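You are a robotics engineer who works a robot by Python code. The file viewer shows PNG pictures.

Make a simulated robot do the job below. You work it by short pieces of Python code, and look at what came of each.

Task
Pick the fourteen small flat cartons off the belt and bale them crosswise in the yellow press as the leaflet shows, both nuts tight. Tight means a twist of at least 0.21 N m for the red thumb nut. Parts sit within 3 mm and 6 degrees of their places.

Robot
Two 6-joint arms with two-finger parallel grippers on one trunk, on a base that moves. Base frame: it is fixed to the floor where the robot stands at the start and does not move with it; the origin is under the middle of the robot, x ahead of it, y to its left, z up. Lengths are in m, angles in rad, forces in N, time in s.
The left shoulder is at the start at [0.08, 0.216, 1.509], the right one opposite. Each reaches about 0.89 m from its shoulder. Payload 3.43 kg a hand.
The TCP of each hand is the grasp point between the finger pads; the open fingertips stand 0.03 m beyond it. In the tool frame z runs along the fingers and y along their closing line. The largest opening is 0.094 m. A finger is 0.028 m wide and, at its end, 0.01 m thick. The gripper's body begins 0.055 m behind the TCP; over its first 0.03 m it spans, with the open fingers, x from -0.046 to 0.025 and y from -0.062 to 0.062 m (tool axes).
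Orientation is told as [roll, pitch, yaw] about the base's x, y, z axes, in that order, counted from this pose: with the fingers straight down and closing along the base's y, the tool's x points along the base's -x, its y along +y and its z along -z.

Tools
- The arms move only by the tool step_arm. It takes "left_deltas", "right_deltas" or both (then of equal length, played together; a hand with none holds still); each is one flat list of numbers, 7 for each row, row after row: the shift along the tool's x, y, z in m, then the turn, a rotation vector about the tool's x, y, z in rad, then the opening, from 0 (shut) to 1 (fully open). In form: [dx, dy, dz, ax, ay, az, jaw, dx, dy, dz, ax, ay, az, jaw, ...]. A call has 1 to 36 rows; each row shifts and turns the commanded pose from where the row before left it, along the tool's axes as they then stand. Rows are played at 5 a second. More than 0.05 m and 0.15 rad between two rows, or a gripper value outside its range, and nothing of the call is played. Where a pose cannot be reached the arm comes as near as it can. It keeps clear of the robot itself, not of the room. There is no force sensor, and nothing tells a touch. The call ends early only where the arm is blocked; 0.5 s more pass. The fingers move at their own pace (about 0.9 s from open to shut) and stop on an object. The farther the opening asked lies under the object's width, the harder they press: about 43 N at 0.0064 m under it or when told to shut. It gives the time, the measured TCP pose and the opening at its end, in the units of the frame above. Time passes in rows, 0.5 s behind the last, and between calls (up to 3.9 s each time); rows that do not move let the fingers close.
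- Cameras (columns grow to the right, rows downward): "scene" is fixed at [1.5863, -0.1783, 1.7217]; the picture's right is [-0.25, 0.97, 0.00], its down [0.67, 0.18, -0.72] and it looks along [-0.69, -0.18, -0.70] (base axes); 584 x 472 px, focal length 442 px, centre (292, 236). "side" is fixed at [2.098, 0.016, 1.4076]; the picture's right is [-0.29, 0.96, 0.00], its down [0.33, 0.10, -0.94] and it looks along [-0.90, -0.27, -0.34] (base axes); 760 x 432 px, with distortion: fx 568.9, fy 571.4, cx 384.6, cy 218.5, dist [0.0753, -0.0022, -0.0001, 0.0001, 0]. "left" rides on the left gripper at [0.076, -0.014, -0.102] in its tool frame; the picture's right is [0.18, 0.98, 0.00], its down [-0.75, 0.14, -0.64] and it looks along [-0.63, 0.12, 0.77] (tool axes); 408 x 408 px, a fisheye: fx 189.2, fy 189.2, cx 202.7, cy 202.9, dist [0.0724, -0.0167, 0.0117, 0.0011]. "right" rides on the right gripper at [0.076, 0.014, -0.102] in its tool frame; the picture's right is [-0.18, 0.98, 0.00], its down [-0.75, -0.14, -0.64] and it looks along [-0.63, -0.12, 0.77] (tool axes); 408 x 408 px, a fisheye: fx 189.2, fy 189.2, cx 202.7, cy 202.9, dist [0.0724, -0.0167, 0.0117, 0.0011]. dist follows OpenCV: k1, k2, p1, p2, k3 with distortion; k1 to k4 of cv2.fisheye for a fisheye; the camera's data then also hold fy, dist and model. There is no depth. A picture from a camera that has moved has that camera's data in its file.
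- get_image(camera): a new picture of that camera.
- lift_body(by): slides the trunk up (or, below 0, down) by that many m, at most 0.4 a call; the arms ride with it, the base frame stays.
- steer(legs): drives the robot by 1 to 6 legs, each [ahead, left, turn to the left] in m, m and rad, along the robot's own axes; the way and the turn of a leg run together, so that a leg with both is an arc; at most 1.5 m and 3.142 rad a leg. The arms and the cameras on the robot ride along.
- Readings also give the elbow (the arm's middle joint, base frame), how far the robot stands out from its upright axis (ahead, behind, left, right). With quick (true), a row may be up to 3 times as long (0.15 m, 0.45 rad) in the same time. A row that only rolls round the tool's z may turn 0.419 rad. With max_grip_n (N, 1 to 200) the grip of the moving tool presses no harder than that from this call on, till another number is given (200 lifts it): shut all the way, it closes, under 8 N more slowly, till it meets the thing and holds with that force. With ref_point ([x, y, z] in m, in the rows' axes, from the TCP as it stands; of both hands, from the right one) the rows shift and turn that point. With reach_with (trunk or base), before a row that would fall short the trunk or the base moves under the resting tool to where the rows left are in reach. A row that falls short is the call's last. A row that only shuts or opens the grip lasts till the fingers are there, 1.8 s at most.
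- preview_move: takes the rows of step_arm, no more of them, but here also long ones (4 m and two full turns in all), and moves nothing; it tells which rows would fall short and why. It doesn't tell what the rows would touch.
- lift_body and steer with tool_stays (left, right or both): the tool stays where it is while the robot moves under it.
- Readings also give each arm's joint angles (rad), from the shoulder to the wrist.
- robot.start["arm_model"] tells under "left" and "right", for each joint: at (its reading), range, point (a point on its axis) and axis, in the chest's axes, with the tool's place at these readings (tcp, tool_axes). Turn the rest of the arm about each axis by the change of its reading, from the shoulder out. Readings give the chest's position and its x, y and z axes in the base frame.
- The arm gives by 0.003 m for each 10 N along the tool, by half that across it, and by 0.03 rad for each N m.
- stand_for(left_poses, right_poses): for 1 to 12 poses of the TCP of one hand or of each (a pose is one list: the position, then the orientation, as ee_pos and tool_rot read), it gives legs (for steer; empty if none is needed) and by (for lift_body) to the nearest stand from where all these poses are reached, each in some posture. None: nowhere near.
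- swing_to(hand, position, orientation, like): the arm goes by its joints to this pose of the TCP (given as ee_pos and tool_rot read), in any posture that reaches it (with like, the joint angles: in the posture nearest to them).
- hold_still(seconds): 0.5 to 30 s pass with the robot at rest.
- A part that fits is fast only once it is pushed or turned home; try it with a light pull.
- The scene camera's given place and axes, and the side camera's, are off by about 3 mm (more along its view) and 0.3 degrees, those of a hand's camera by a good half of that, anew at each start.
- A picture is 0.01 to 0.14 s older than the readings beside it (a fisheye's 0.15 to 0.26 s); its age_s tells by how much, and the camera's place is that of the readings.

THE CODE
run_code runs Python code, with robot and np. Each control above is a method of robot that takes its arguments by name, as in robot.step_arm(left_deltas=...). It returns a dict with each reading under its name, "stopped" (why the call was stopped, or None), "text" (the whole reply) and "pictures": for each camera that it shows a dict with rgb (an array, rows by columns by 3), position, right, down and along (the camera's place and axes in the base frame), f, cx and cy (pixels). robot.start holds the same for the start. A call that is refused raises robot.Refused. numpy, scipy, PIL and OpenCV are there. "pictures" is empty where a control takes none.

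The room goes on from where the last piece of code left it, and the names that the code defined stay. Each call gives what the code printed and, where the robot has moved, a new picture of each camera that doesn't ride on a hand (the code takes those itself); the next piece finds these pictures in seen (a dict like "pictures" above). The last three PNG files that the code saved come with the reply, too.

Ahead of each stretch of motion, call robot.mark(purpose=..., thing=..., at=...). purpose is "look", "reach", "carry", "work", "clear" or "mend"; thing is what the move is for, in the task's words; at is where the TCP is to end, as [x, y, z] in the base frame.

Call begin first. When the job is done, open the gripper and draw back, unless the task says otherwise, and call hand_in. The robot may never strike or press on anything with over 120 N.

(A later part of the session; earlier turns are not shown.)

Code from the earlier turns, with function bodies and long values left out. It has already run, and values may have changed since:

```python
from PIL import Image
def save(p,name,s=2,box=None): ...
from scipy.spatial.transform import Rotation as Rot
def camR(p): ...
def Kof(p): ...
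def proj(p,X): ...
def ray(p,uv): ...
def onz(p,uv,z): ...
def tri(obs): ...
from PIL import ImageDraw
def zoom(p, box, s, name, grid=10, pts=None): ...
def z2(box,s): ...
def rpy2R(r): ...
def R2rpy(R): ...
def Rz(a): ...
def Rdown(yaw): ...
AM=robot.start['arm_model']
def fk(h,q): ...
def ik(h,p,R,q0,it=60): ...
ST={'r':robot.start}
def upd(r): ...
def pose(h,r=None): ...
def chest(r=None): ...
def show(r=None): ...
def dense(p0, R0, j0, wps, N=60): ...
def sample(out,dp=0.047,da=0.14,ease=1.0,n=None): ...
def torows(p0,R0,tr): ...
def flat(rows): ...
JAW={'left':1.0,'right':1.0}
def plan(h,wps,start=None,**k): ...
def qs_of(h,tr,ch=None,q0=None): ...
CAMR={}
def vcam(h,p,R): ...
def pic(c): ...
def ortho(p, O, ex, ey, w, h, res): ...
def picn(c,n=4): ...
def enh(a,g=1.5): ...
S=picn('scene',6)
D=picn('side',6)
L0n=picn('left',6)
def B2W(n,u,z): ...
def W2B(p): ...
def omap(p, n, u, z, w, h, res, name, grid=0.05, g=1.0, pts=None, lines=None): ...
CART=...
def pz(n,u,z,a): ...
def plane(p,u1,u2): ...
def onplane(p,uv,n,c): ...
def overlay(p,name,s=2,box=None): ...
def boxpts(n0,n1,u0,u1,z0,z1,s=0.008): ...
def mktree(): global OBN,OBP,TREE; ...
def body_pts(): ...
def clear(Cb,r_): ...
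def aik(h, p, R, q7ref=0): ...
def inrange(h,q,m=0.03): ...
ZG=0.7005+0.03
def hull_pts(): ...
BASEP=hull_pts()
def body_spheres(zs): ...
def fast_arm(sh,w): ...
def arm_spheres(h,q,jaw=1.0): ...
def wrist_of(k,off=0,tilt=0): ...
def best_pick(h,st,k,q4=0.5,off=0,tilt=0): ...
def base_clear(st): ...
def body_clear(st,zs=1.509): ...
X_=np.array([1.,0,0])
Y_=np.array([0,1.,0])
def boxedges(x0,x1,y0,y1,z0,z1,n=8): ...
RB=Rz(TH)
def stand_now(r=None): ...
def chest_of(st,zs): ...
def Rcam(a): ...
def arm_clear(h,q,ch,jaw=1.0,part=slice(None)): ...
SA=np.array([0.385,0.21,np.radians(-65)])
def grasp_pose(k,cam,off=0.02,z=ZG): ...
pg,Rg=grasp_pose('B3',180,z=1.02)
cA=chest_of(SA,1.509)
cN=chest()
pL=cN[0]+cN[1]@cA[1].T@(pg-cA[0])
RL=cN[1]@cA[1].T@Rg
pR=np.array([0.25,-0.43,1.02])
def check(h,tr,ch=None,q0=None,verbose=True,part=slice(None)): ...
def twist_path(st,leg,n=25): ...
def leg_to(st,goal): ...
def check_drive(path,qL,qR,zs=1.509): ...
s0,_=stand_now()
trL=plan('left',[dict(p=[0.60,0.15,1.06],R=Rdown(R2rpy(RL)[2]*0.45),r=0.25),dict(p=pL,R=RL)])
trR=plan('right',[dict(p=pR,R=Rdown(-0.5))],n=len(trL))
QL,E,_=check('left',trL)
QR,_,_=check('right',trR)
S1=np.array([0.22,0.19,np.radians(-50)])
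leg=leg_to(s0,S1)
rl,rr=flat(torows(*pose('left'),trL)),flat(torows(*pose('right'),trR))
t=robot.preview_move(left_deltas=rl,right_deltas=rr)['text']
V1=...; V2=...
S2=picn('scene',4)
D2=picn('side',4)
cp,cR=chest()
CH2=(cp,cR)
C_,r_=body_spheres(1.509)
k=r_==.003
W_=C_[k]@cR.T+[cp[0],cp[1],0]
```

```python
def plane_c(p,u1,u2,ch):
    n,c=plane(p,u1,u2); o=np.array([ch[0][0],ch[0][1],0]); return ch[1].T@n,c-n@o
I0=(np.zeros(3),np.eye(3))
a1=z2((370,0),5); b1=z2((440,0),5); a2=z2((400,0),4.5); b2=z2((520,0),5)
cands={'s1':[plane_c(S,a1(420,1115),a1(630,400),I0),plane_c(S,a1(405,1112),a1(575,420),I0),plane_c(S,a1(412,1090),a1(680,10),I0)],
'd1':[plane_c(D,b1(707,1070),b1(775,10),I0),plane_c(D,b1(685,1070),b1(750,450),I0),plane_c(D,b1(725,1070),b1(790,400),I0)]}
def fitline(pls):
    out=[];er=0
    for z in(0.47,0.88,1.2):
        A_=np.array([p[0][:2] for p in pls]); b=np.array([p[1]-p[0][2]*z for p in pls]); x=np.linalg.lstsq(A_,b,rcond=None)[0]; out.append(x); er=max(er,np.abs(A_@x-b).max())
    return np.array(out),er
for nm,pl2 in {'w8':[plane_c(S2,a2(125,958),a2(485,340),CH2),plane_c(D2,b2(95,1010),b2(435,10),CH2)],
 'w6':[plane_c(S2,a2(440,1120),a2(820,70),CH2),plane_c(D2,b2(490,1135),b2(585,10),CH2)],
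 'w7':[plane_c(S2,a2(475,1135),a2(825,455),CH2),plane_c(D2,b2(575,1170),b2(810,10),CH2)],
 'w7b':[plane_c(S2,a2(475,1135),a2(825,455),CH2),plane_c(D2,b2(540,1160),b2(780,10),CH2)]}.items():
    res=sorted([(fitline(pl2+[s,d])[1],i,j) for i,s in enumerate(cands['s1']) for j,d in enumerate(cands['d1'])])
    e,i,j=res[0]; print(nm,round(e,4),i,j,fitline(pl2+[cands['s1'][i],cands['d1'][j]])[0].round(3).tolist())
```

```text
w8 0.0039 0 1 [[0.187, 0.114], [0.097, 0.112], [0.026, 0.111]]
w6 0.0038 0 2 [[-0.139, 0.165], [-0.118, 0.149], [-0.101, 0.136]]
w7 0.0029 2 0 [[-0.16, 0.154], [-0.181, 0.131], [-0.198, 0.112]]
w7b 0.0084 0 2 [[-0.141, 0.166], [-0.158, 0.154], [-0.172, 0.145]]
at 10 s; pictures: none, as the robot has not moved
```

```python
WL=[((.187,.114),(.026,.111)),((-.139,.165),(-.101,.136)),((-.16,.154),(-.198,.112)),((.187,.088),(.047,-.009)),((.13,-.16),(.0,-.13)),((.13,-.15),(.04,-.06)),((-.24,-.12),(-.16,-.12)),((-.25,-.1),(-.22,0))]
def body_spheres(zs):
    C_=[BASEP]; r_=[np.zeros(len(BASEP))]
    C_.append(np.array([[-.08,0,z] for z in np.arange(.3,zs,.04)])); r_.append(np.full(len(C_[-1]),.085))
    for a,b in WL:
        a=np.array(a+(.47,)); b=np.array(b+(1.2,)); C_.append(a+(b-a)*np.linspace(-.24,1.3,70)[:,None]); r_.append(np.full(70,.003))
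    C_.append(np.array([[x,y,zs+z] for x in(-.15,-.05,.06) for y in(-.216,-.1,0,.1,.216) for z in(.08,.2)])); r_.append(np.full(len(C_[-1]),.08))
    return np.vstack(C_),np.concatenate(r_)
SA=np.array([0.375,0.21,np.radians(-66)]); s,_=stand_now(); leg=leg_to(s,SA); print(leg)
check_drive(twist_path(s,leg),ST['r']['left_joint angles'],ST['r']['right_joint angles'])
upd(robot.steer(legs=[leg])); show(); print(ST['r']['text'].split('\n')[-1]); print(stand_now(),SA, W2B(pose('left')[0]))
V3=picn('left',3); V3['r']=ST['r']; save(V3,'a.png',2.5)
omap(V3,0.96,-0.03,0.706,0.5,0.35,0.0004,'b.png',0.05,pts=[v[:2] for v in CART.values()])
```

```text
[0.06537423901889881, 0.1400687994980292, -0.2865080204206141]
   body 0.017 ('ledge', 207) at [ 0.38  0.21 -1.15]
   left 0.129 ('rods', 12) at [ 0.35  0.21 -1.1 ]
   right 0.318 ('posts', 12) at [ 0.38  0.21 -1.15]
t 11.8 stopped None base [0.428, 0.008, -1.637] chest [0.4299, 0.0071, 1.5073]
  left [0.8692, -0.4619, 1.019] [0.001, 0.004, -0.503] w 0.0944 q [0.62, 0.255, 0.0, 1.616, 0.002, -1.873, 0.517]
  right [-0.0188, -0.2112, 1.0205] [-0.004, -0.005, -2.145] w 0.0942 q [0.899, -0.204, 0.0, 2.138, 0.0, -1.929, -0.394]
chest axes: [[-0.0691, -0.9976, -0.0012], [0.9976, -0.0691, -0.0012], [0.0011, -0.0012, 1.0]]
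(array([ 0.3762,  0.2081, -1.1513]), np.float64(1.5073)) [ 0.375   0.21   -1.1519] [0.9843 0.0002 1.019 ]
at 12 s; pictures: scene, side, a.png, b.png
```

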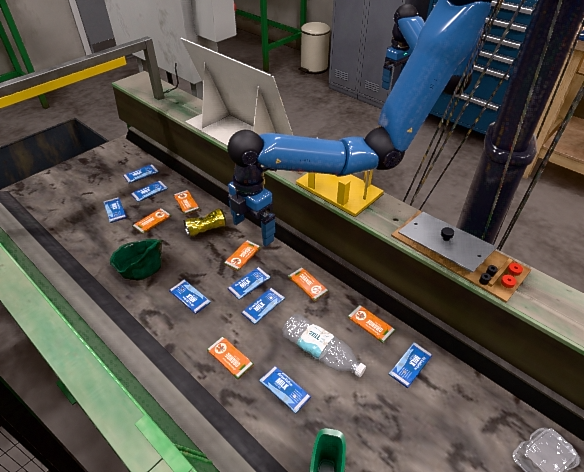

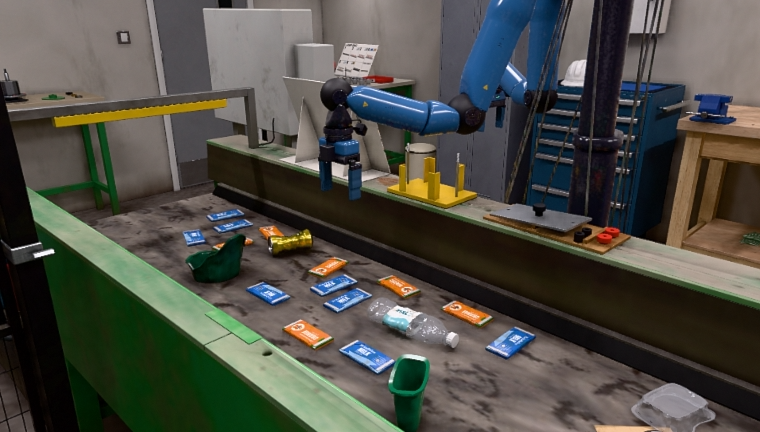

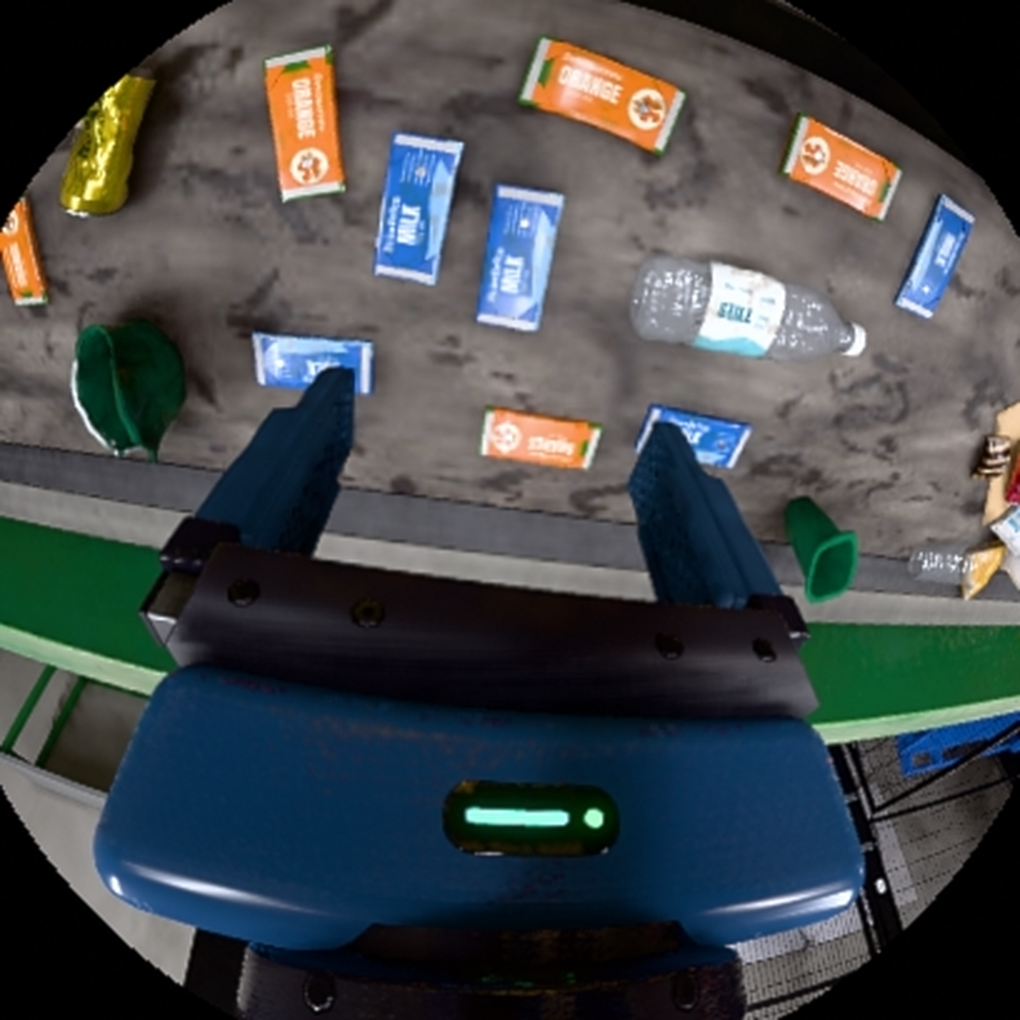

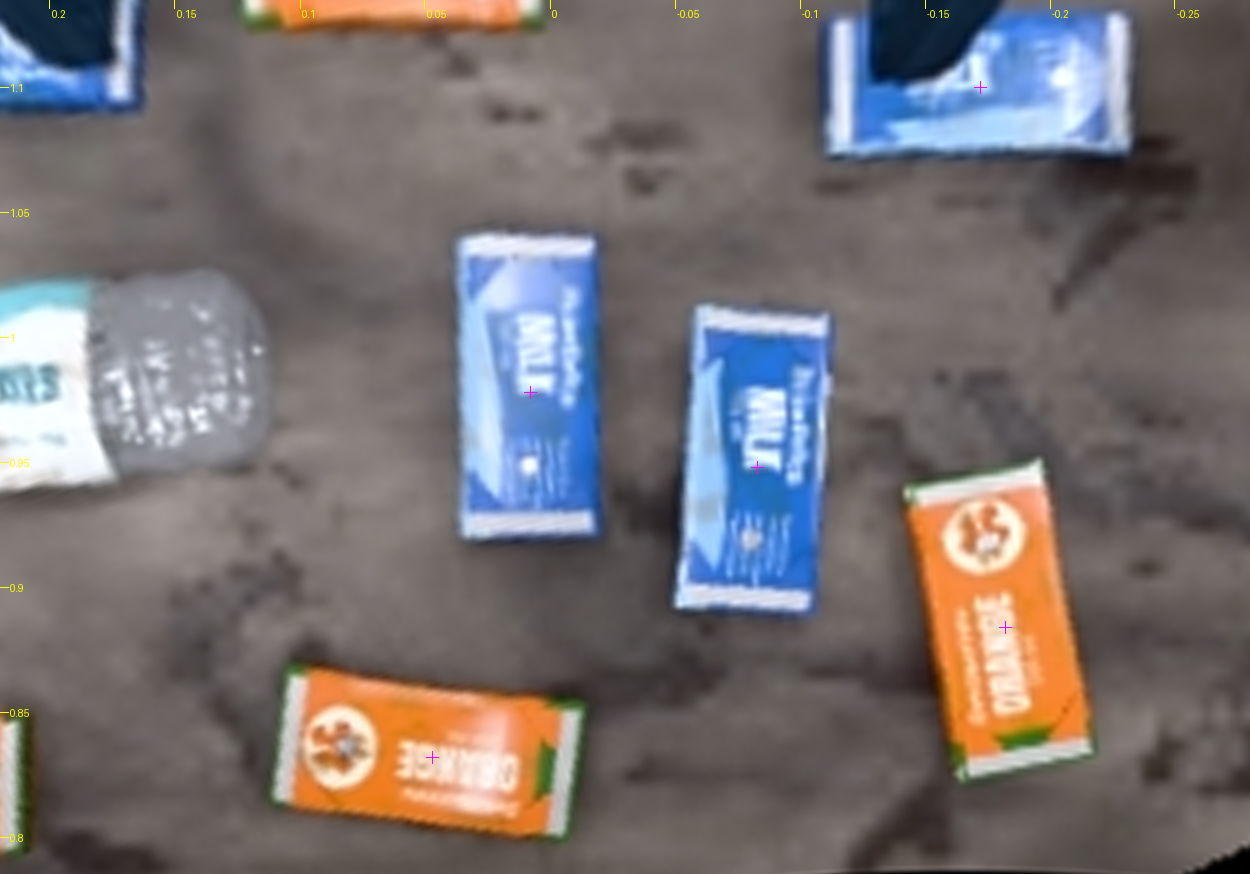

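```python
def snap(c='left',n=2):
    p=picn(c,n); p['r']=ST['r']; VIEWS.append(p); return p
VIEWS=[V2,V3]
def move(wps,h='left',minclear=0.008,part=slice(None),verbose=True,**k):
    pk={a:k.pop(a) for a in('dp','da','ease','n') if a in k}
    tr=plan(h,wps,**pk); Q,E,cl=check(h,tr,verbose=verbose,part=part)
    assert E.max()<0.001,'ik'; assert min(c[0] for c in cl)>minclear,'clearance'
    rows=torows(*pose(h),tr)
    for i in range(0,len(rows),36):
        r=upd(robot.step_arm(**{h+'_deltas':flat(rows[i:i+36])},**k))
        if r['stopped'] or 'short' in r['text']: print('!!',r['text']); break
    JAW[h]=tr[-1][2]; p,R=pose(h)
    print('  at',W2B(p),'err mm',(W2B(p-tr[-1][0])*1e3).round(1),'rot mrad',(W2B(Rot.from_matrix(R@tr[-1][1].T).as_rotvec())*1e3).round(0),'w',r[h+'_gripper_width'],'zs',r['chest position'][2],'t',r['time_s'])
    return r
def lift(by):
    r=upd(robot.lift_body(by=float(by))); print('  lift',round(by,3),'->',r['chest position'][2],'tcp',W2B(pose('left')[0]),r['stopped'],'t',r['time_s']); return r
CART['B3']=(0.980,0.007,0)
pg,Rg=grasp_pose('B3',180,off=0.02)
robot.mark(purpose='reach',thing='first blue carton',at=[float(x) for x in pg])
lift(-0.09); V4=snap()
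move([dict(p=pg+[0,0,0.045],R=Rg,j=0.84)]); V5=snap(n=3); show()
save(V5,'a.png',2.5)
omap(V5,0.97,-0.02,0.706,0.25,0.2,0.0002,'b.png',0.01)
```

```text
lift -0.09 -> 1.4184 tcp [0.9827 0.0005 0.931 ] None t 13.4
left rows 5 ikerr 0.0000 clear 0.035 ('junk', 35) row 4 margins [1.22 1.4  9.   0.98 2.86 0.19 2.49] maxdq [0.01 0.03 0.   0.17 0.   0.14 0.  ] qend [ 0.65  0.33  0.    1.02 -0.   -1.35  0.5 ]
  at [0.9985 0.0074 0.7747] err mm [-1.5  0.4 -0.8] rot mrad [ 0.  1. -4.] w 0.0841 zs 1.4184 t 15.2
t 15.2 stopped None base [0.4277, 0.0083, -1.637] chest [0.4273, 0.0094, 1.4184]
  left [0.8851, -0.4622, 0.7747] [0.0, 0.001, -0.493] w 0.0841 q [0.651, 0.328, 0.0, 1.016, 0.002, -1.346, 0.496]
  right [-0.0205, -0.2104, 0.9297] [-0.002, -0.005, -2.145] w 0.0942 q [0.899, -0.202, 0.0, 2.138, 0.0, -1.929, -0.394]
at 15 s; pictures: scene, side, a.png, b.png
```

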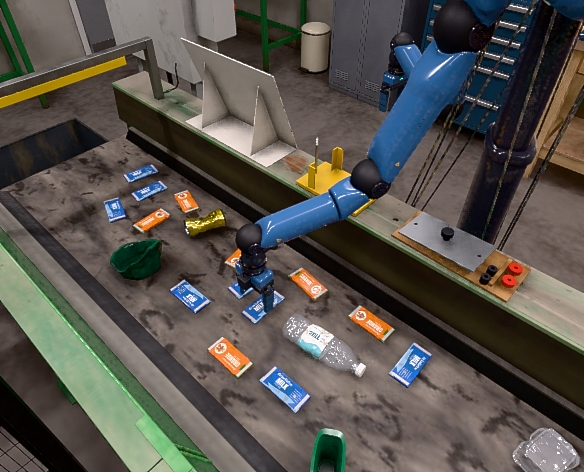

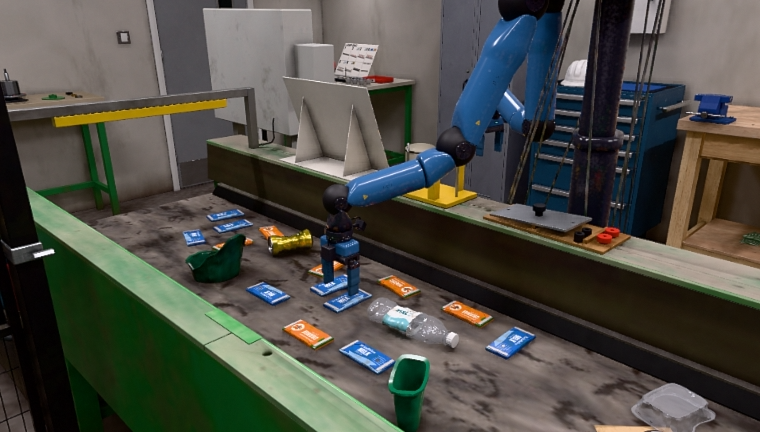

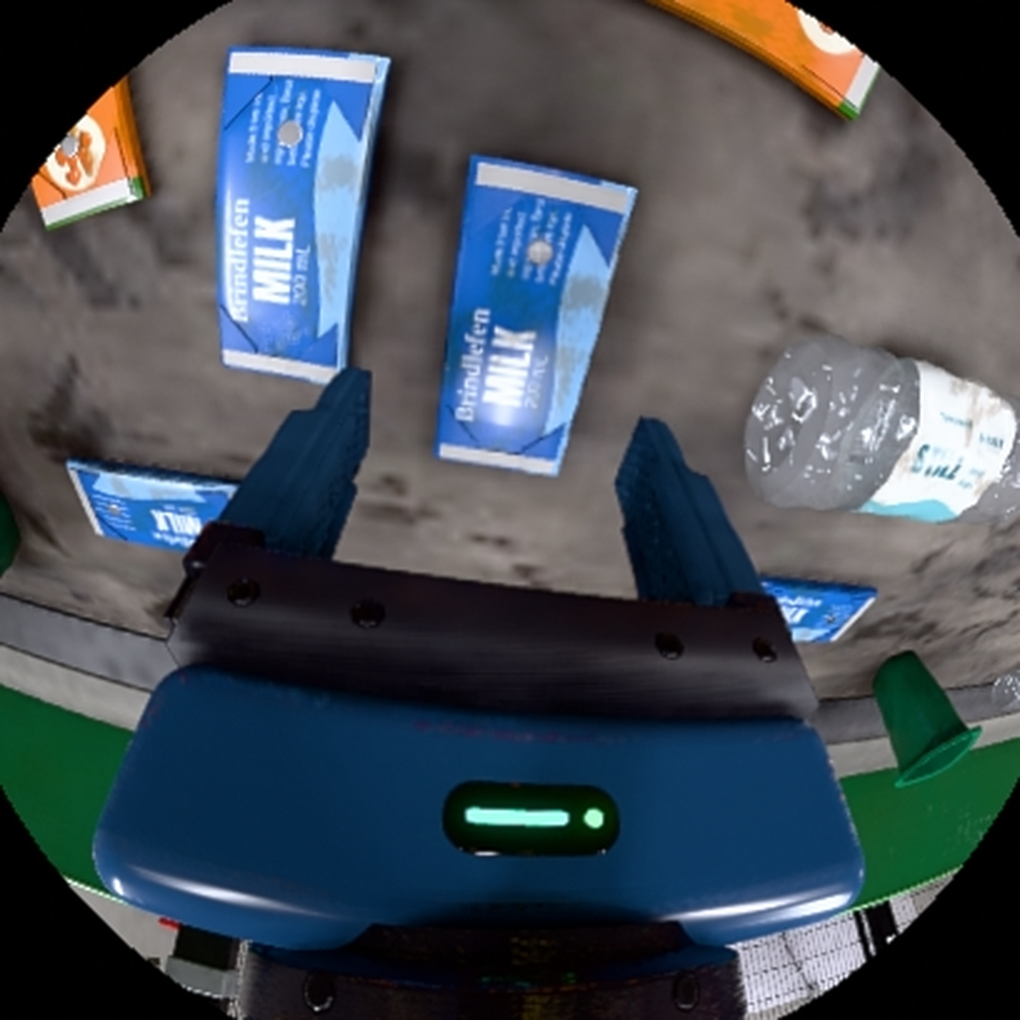

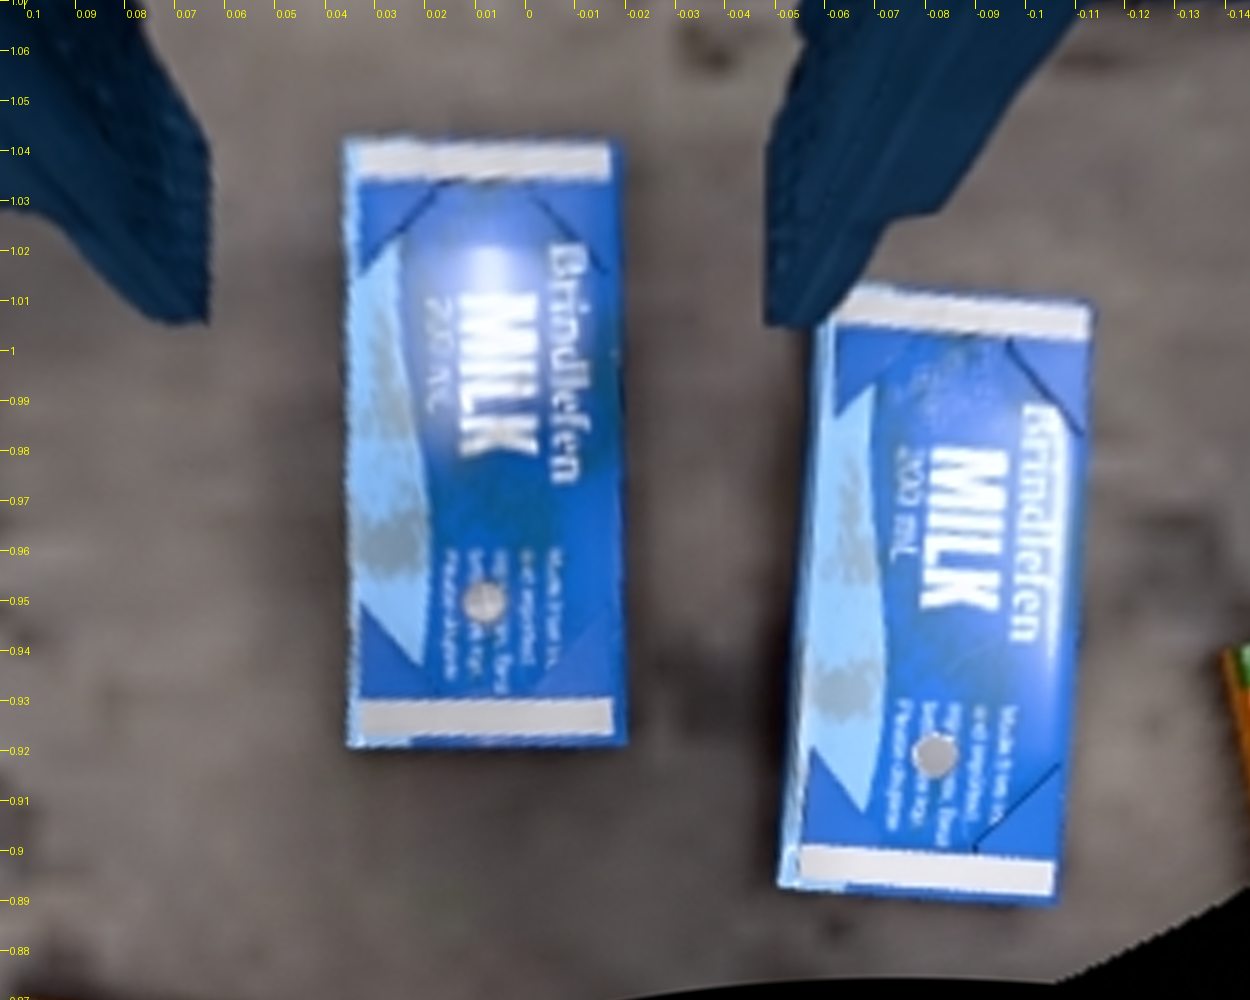

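```python
from scipy.optimize import least_squares
from scipy.ndimage import map_coordinates, gaussian_filter
def gray(p,s=0.6): return gaussian_filter(p['rgb'].astype(float)@[.4,.4,.2],s)
def samp(g,p,Xb):
    uv=proj(p,Xb@RB.T); return map_coordinates(g,[uv[:,1],uv[:,0]],order=3,mode='nearest')
def align(pa,pb,nu,z0,sa=1.2,sb=0.6,shift=True):
    ga,gb=gray(pa,sa),gray(pb,sb); c=nu.mean(0)
    uv=proj(pa,np.c_[nu,np.full(len(nu),z0)]@RB.T); A=map_coordinates(ga,[uv[:,1],uv[:,0]],order=3); A=(A-A.mean())/A.std()
    def f(x):
        X=W2B(onz(pa,uv,x[0]))
        if shift: X[:,:2]=(X[:,:2]-c)@Rz(x[3])[:2,:2].T+c+x[1:3]
        Bv=samp(gb,pb,X); return (Bv-Bv.mean())/Bv.std()-A
    r=least_squares(f,[z0,0,0,0],x_scale=[.001,.001,.001,.01],diff_step=None,loss='soft_l1',f_scale=0.5); return r.x,np.sqrt(np.mean(r.fun**2))
def grid(n0,n1,u0,u1,s=0.0015): return np.array(np.meshgrid(np.arange(n0,n1,s),np.arange(u0,u1,s))).reshape(2,-1).T
belt=np.vstack([grid(.88,.985,.05,.09),grid(.89,.99,-.045,-.027),grid(.89,.91,-.02,.05),grid(1.055,1.11,-.04,.05),grid(.96,1.0,-.18,-.125)])
tops=np.vstack([grid(.925,.995,-.015,.03),grid(.9,.985,-.103,-.063)])
for nm,pb,sa in(('V4',V4,1.2),('V3',V3,1.5),('V2',V2,1.5),('S',S,2)):
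    print(nm,'belt',align(V5,pb,belt,0.698,sa),'tops',align(V5,pb,tops,0.706,sa))
print('noshift',[align(V5,pb,tops,0.706,1.5,shift=False) for pb in(V2,S)])
zoom(V5,(20,170,110,225),14,'a.png',5); zoom(V5,(0,0,80,100),10,'b.png',5); zoom(V5,(250,0,360,55),12,'c.png',5)
for v in VIEWS:
    pp,RR=pose('left',v['r']); print(RR.T@(v['position']-pp),Rot.from_matrix((RR.T@camR(v))@CAMR['left'].T).as_rotvec())
```

```text
V4 belt (array([ 0.7049,  0.0011,  0.0006, -0.0005]), np.float64(0.2681192441433934)) tops (array([ 0.7181, -0.0003, -0.    , -0.0038]), np.float64(0.7330506146487138))
V3 belt (array([ 0.7037,  0.0014, -0.0004, -0.0014]), np.float64(0.2572604823114592)) tops (array([ 0.7459,  0.0013, -0.0088,  0.0299]), np.float64(0.7703959974662147))
V2 belt (array([ 0.7321, -0.0039, -0.0031, -0.0245]), np.float64(0.7369397342336801)) tops (array([ 0.7115, -0.0009, -0.0039, -0.0108]), np.float64(0.39304779860842576))
S belt (array([0.7033, 0.0024, 0.0003, 0.001 ]), np.float64(0.38066035325212816)) tops (array([ 0.7157,  0.0016,  0.0009, -0.0138]), np.float64(0.7308333881318764))
noshift [(array([0.7192, 0.    , 0.    , 0.    ]), np.float64(0.6534223919000369)), (array([0.7135, 0.    , 0.    , 0.    ]), np.float64(0.7188644526885322))]
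[ 0.0755 -0.0152 -0.1022] [ 0.0014 -0.0019  0.0021]
[ 0.0759 -0.0145 -0.1022] [ 0.0001 -0.0018  0.0024]
[ 0.0755 -0.0139 -0.1008] [ 0.0012 -0.0026  0.0034]
[ 0.0747 -0.0157 -0.103 ] [ 0.0006 -0.0006  0.0021]
at 15 s; pictures: a.png, b.png, c.png
```

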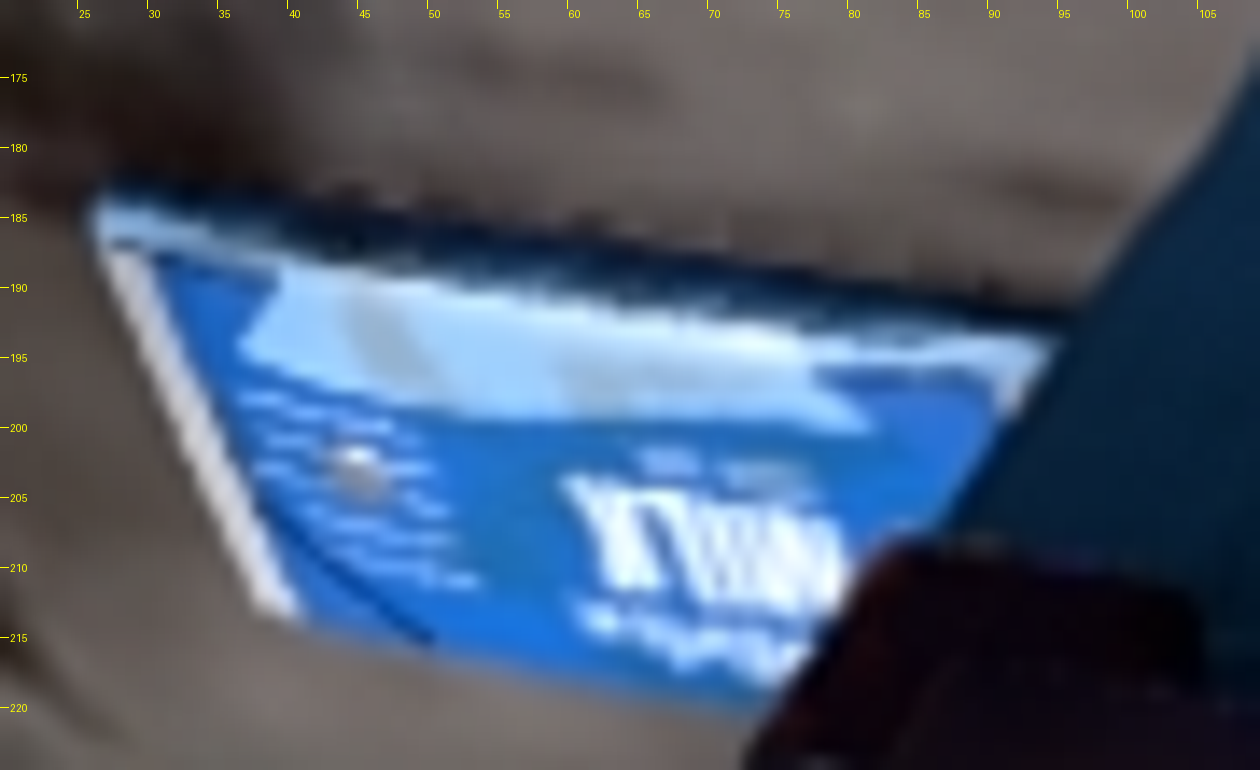

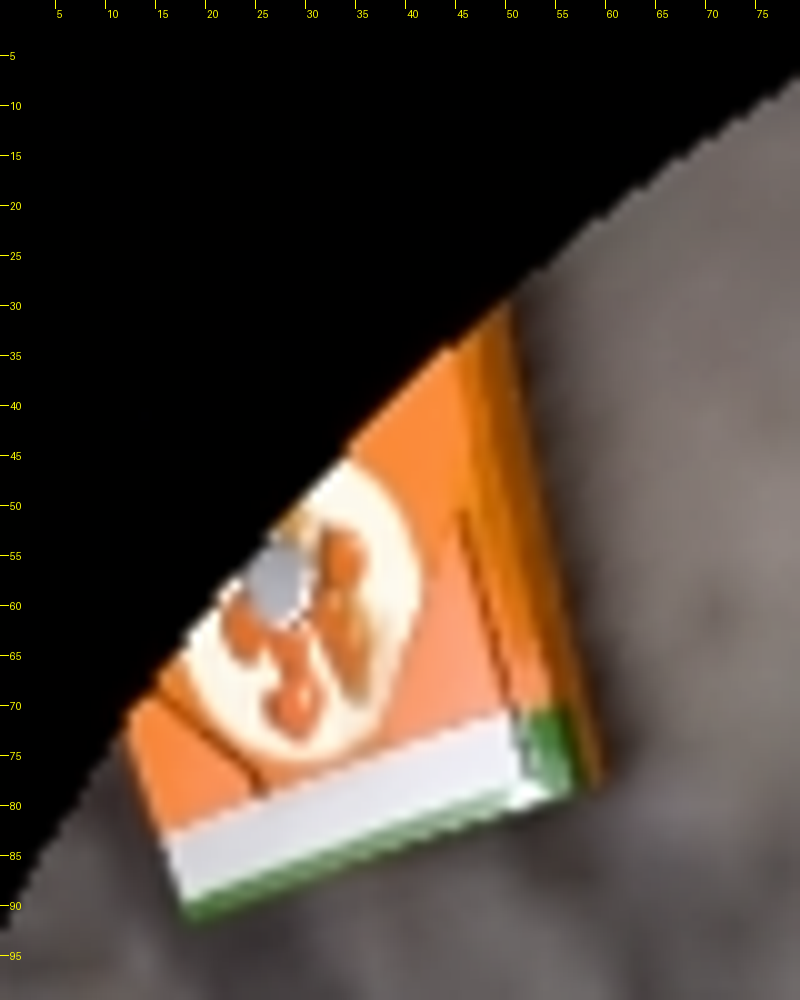

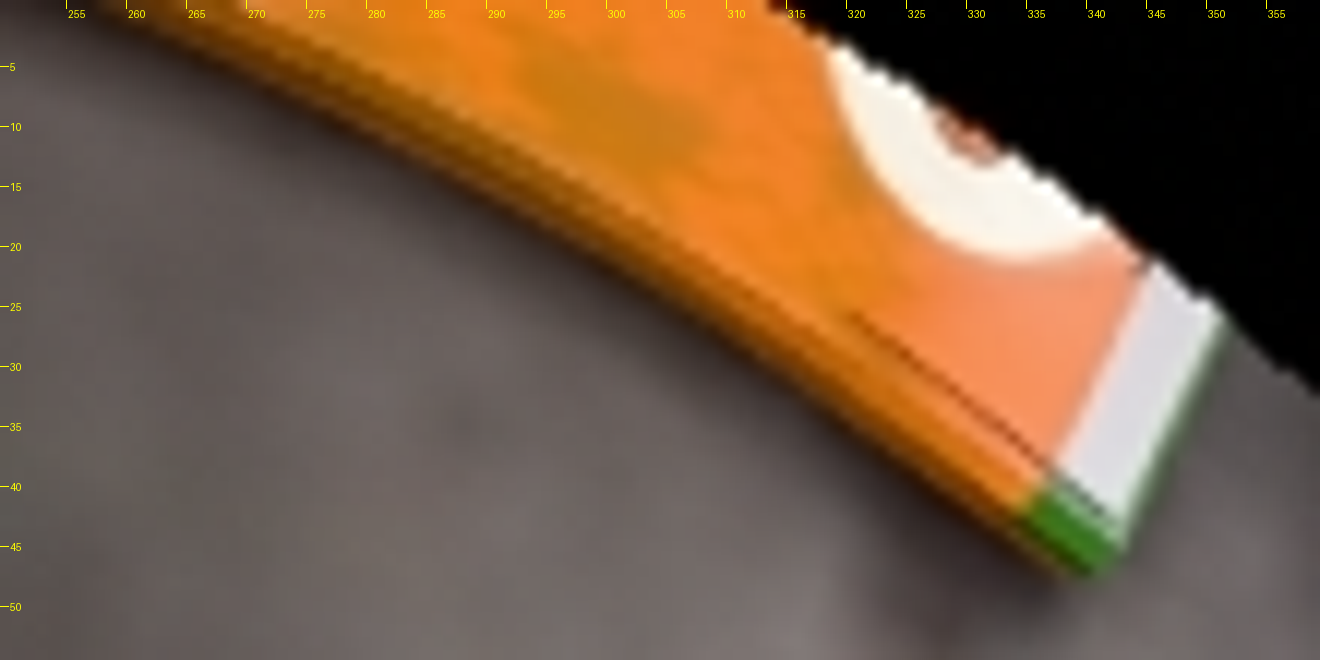

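```python
def gray(p,s=0.6,w=(1,0,0)): return gaussian_filter(p['rgb'].astype(float)@np.array(w,float),s)
ends=np.vstack([grid(.915,.94,-.024,.04,.001),grid(1.025,1.048,-.024,.04,.001),grid(.885,.908,-.11,-.05,.001),grid(.995,1.018,-.115,-.07,.001)])
for nm,pb,sa in(('V4',V4,1.2),('V3',V3,1.5),('V2',V2,1.5),('S',S,2)):
    print(nm,'belt',align(V5,pb,belt,0.702,sa),'ends',align(V5,pb,ends,0.71,sa), align(V5,pb,ends,0.71,sa,shift=False))
ims=[omap(v,0.965,-0.035,0.712,0.18,0.18,0.0003,None,0.01) for v in(V5,V4,V3,V2)]
o=Image.new('RGB',(1200,1200)); [o.paste(im,((i%2)*600,(i//2)*600)) for i,im in enumerate(ims)]; o.save('a.png')
```

```text
V4 belt (array([0.7046, 0.001 , 0.0007, 0.0001]), np.float64(0.24577785253851597)) ends (array([ 0.7109, -0.0001,  0.001 ,  0.0001]), np.float64(0.45473736617637034)) (array([0.7111, 0.    , 0.    , 0.    ]), np.float64(0.4781338281285082))
V3 belt (array([ 0.7034,  0.0012, -0.0002, -0.0006]), np.float64(0.2356785336047627)) ends (array([ 0.7097, -0.0005,  0.0001,  0.0031]), np.float64(0.4923735854688149)) (array([0.7102, 0.    , 0.    , 0.    ]), np.float64(0.5072925998271722))
V2 belt (array([ 0.7371, -0.0065, -0.0019, -0.0222]), np.float64(0.6825701072337425)) ends (array([ 0.7094, -0.0003, -0.0048, -0.0065]), np.float64(0.42089308762908884)) (array([0.7095, 0.    , 0.    , 0.    ]), np.float64(0.6015240763033592))
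S belt (array([ 0.7041,  0.0032,  0.0013, -0.0008]), np.float64(0.3439927184344806)) ends (array([ 0.709 , -0.0029, -0.002 ,  0.0016]), np.float64(0.6202769132941428)) (array([0.7123, 0.    , 0.    , 0.    ]), np.float64(0.6789423347785416))
at 15 s; pictures: a.png
```

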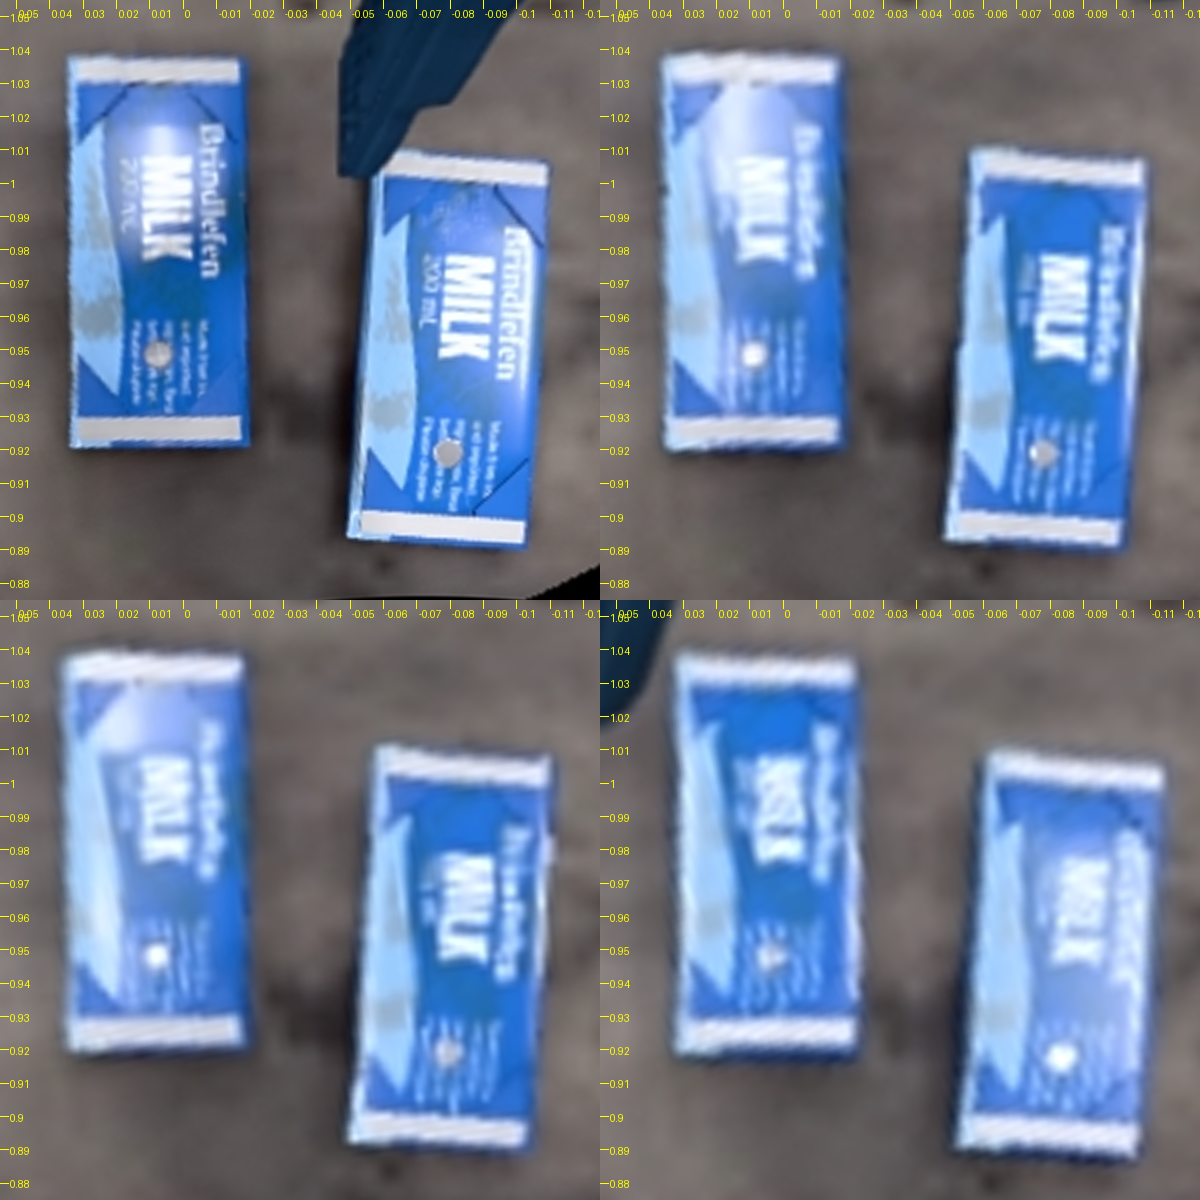

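```python
def toolcam(p,c=None,M=None):
    q=dict(p); M=MN if M is None else M; q.update(position=np.array(CN if c is None else c),right=M[:,0],down=M[:,1],along=M[:,2]); return q
CN=np.array([0.0757,-0.0143,-0.102])
r_=np.array([0.1845,0.9828,0]); al=np.array([-0.629,0.1181,0.7684]); al/=np.linalg.norm(al); r_-=al*(al@r_); r_/=np.linalg.norm(r_); MN=np.c_[r_,np.cross(al,r_),al]; print(MN.T)
print(np.mean([pose('left',v['r'])[1].T@camR(v) for v in VIEWS+[V1]],0).T)
for i,(v,w) in enumerate(((V5,0.0841),(V1,0.0944))):
    t=toolcam(v,CN+[0,.0018,0]); t['rgb']=enh(v['rgb'],2.2)
    fp=np.vstack([boxedges(-.014,.014,s*w/2,s*(w/2+.01),0,.03,2) for s in(-1,1)])
    zoom(t,(90,135,170,225),9,'a.png',5,pts=proj(t,fp)); zoom(t,(235,155,315,245),9,'b.png',5,pts=proj(t,fp))
    o=Image.new('RGB',(1440,810)); o.paste(Image.open('a.png'),(0,0)); o.paste(Image.open('b.png'),(720,0)); o.save('f%d.png'%i)
```

```text
[[ 0.1845  0.9828 -0.    ]
 [-0.7552  0.1418 -0.64  ]
 [-0.629   0.1181  0.7684]]
[[ 0.1835  0.983   0.0005]
 [-0.7541  0.1411 -0.6414]
 [-0.6306  0.1174  0.7672]]
at 15 s; pictures: a.png, b.png, f1.png
```

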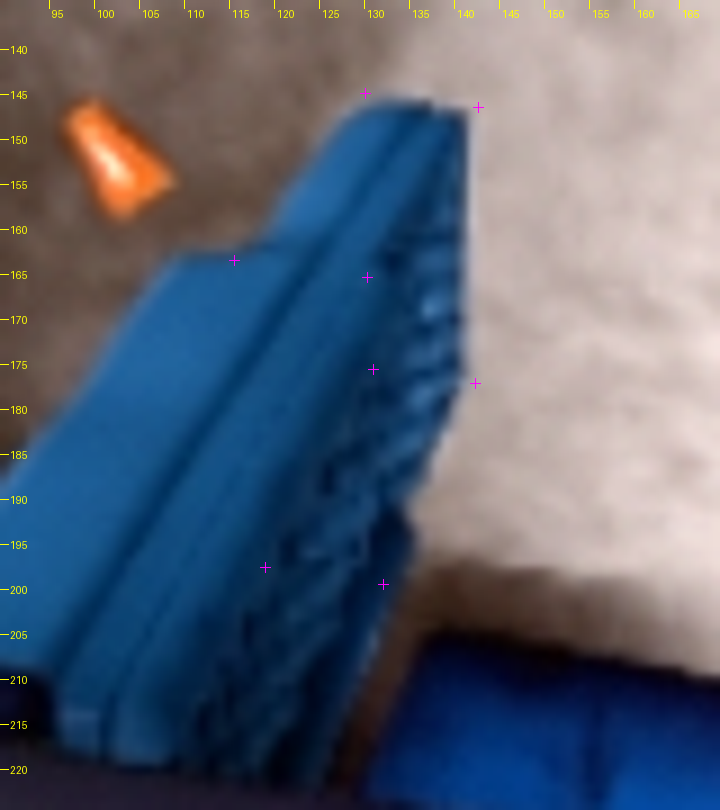

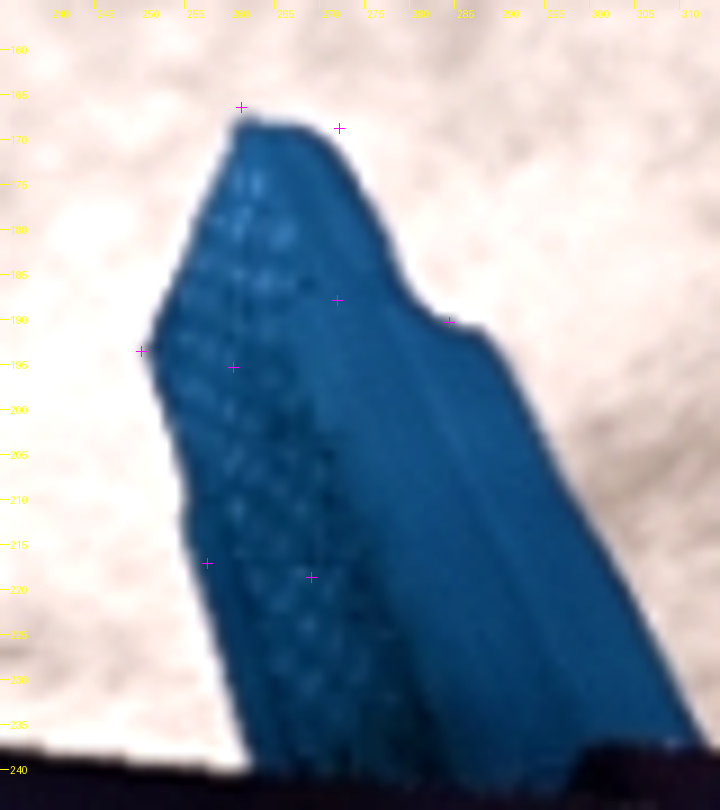

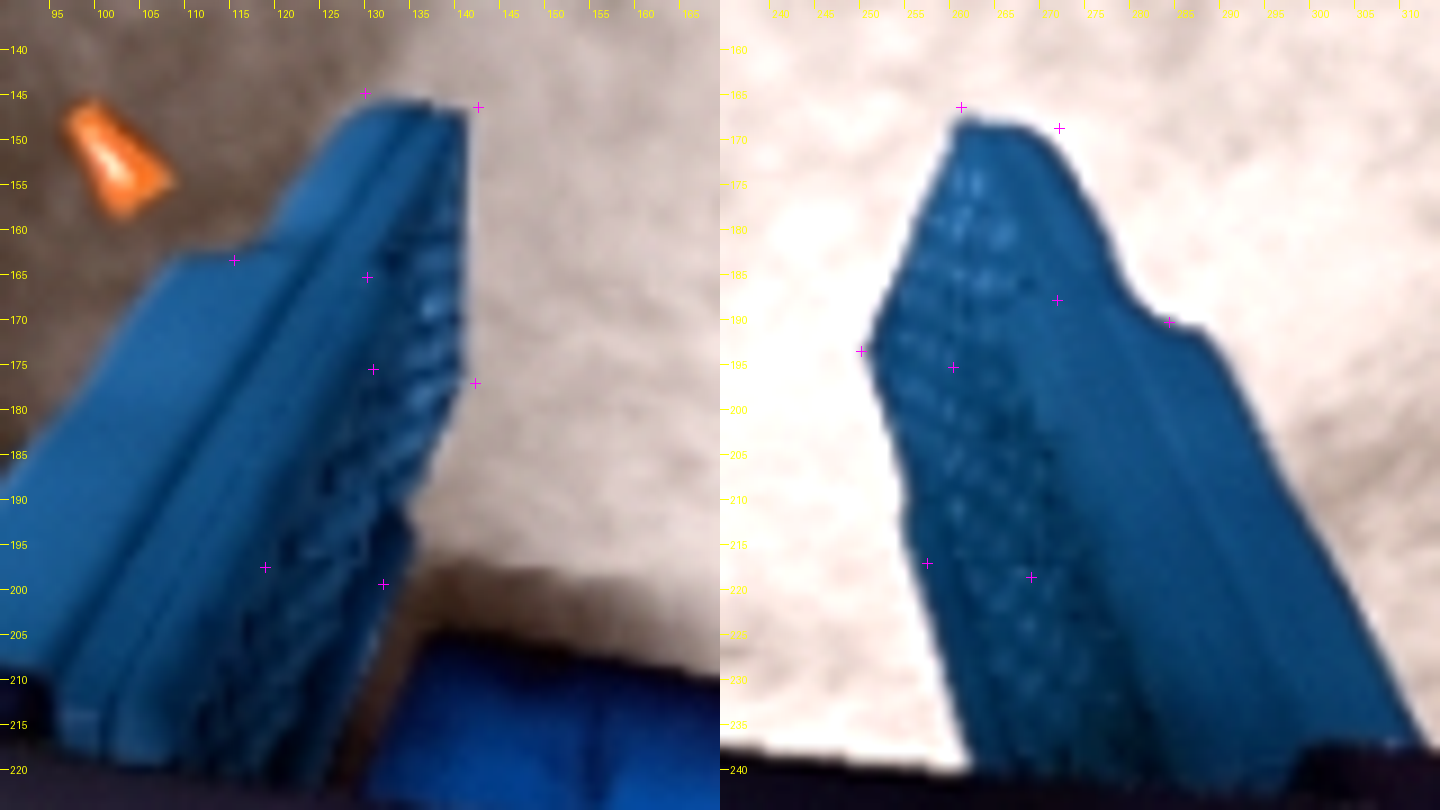

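```python
CN=np.array([0.0757,-0.0123,-0.102]); C0=np.array([0.0757,-0.0143,-0.102])
MN=np.mean([pose('left',v['r'])[1].T@camR(v) for v in VIEWS+[V1]],0); u_,s_,vt_=np.linalg.svd(MN); MN=u_@vt_
def campose(v):   # tool pose as the camera's data tell it
    R=camR(v)@MN.T; return v['position']-R@C0,R
def fix(v):
    p,R=campose(v); q=dict(v); q['position']=p+R@CN; return q
CART['B3']=(0.9797,0.0096,0.2); ZG=0.7345
pg,Rg=grasp_pose('B3',180.2,off=0.02,z=ZG)
move([dict(p=pg,R=Rg,v=0.45)],minclear=0)
def grip(j,n=None,h='left'):
    k={'max_grip_n':n} if n else {}
    r=upd(robot.step_arm(**{h+'_deltas':[0,0,0,0,0,0,j]},**k)); JAW[h]=j
    print('  grip',r[h+'_gripper_width'],W2B(pose(h)[0]),r['stopped'],'t',r['time_s']); return r
V6=snap(); grip(0,15); V7=snap(n=3); print(ST['r']['text'][-300:])
save(V7,'a.png',2.5)
def tmap(v,z,name,x=0.02,w=0.16,h=0.18,res=0.0002,g=1.0,lines=None):
    # view in the tool frame on the plane z: right = +y, up = +x
    t=toolcam(v); im=Image.fromarray(enh(ortho(t,[x,0,z],Y_,X_,w,h,res),g)); d=ImageDraw.Draw(im); f=lambda xx,yy:((yy+w/2)/res,(x+h/2-xx)/res)
    for k in range(-20,21):
        X,Y=f(k*.01,k*.01); d.line([X,0,X,8],fill=(255,255,0)); d.text((X+2,8),str(k*10),fill=(255,255,0)); d.line([0,Y,8,Y],fill=(255,255,0)); d.text((10,Y-5),str(k*10),fill=(255,255,0))
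    for L in (lines or []): d.line([f(*q[:2]) for q in L],fill=(0,255,0))
    if name: im.save(name)
    return im
tmap(V7,0.024,'b.png')
```

```text
left rows 3 ikerr 0.0000 clear 0.032 ('junk', 35) row 2 margins [1.21 1.49 9.   0.74 2.86 0.7  2.5 ] maxdq [0.   0.04 0.   0.12 0.   0.09 0.  ] qend [ 0.66  0.4   0.    0.77 -0.   -1.17  0.5 ]
  at [1.0013 0.0087 0.7348] err mm [ 1.6 -1.   0.3] rot mrad [-0. -0.  2.] w 0.0788 zs 1.4184 t 16.3
  grip 0.0547 [1.0011 0.0077 0.7337] None t 18.7
llow a turn about the tool's z of: [3.491, -2.443]
trunk travel left (down, up): [-0.75, 0.09]
robot x, y, heading: [0.4277, 0.0083, -1.637]
stands out: [0.494, 0.37, 0.545, 0.492]
chest position: [0.4271, 0.0096, 1.4184]
chest axes: [[-0.0692, -0.9976, 0.0], [0.9976, -0.0692, 0.0], [0.0, 0.0, 1.0]]
at 19 s; pictures: scene, side, a.png, b.png
```

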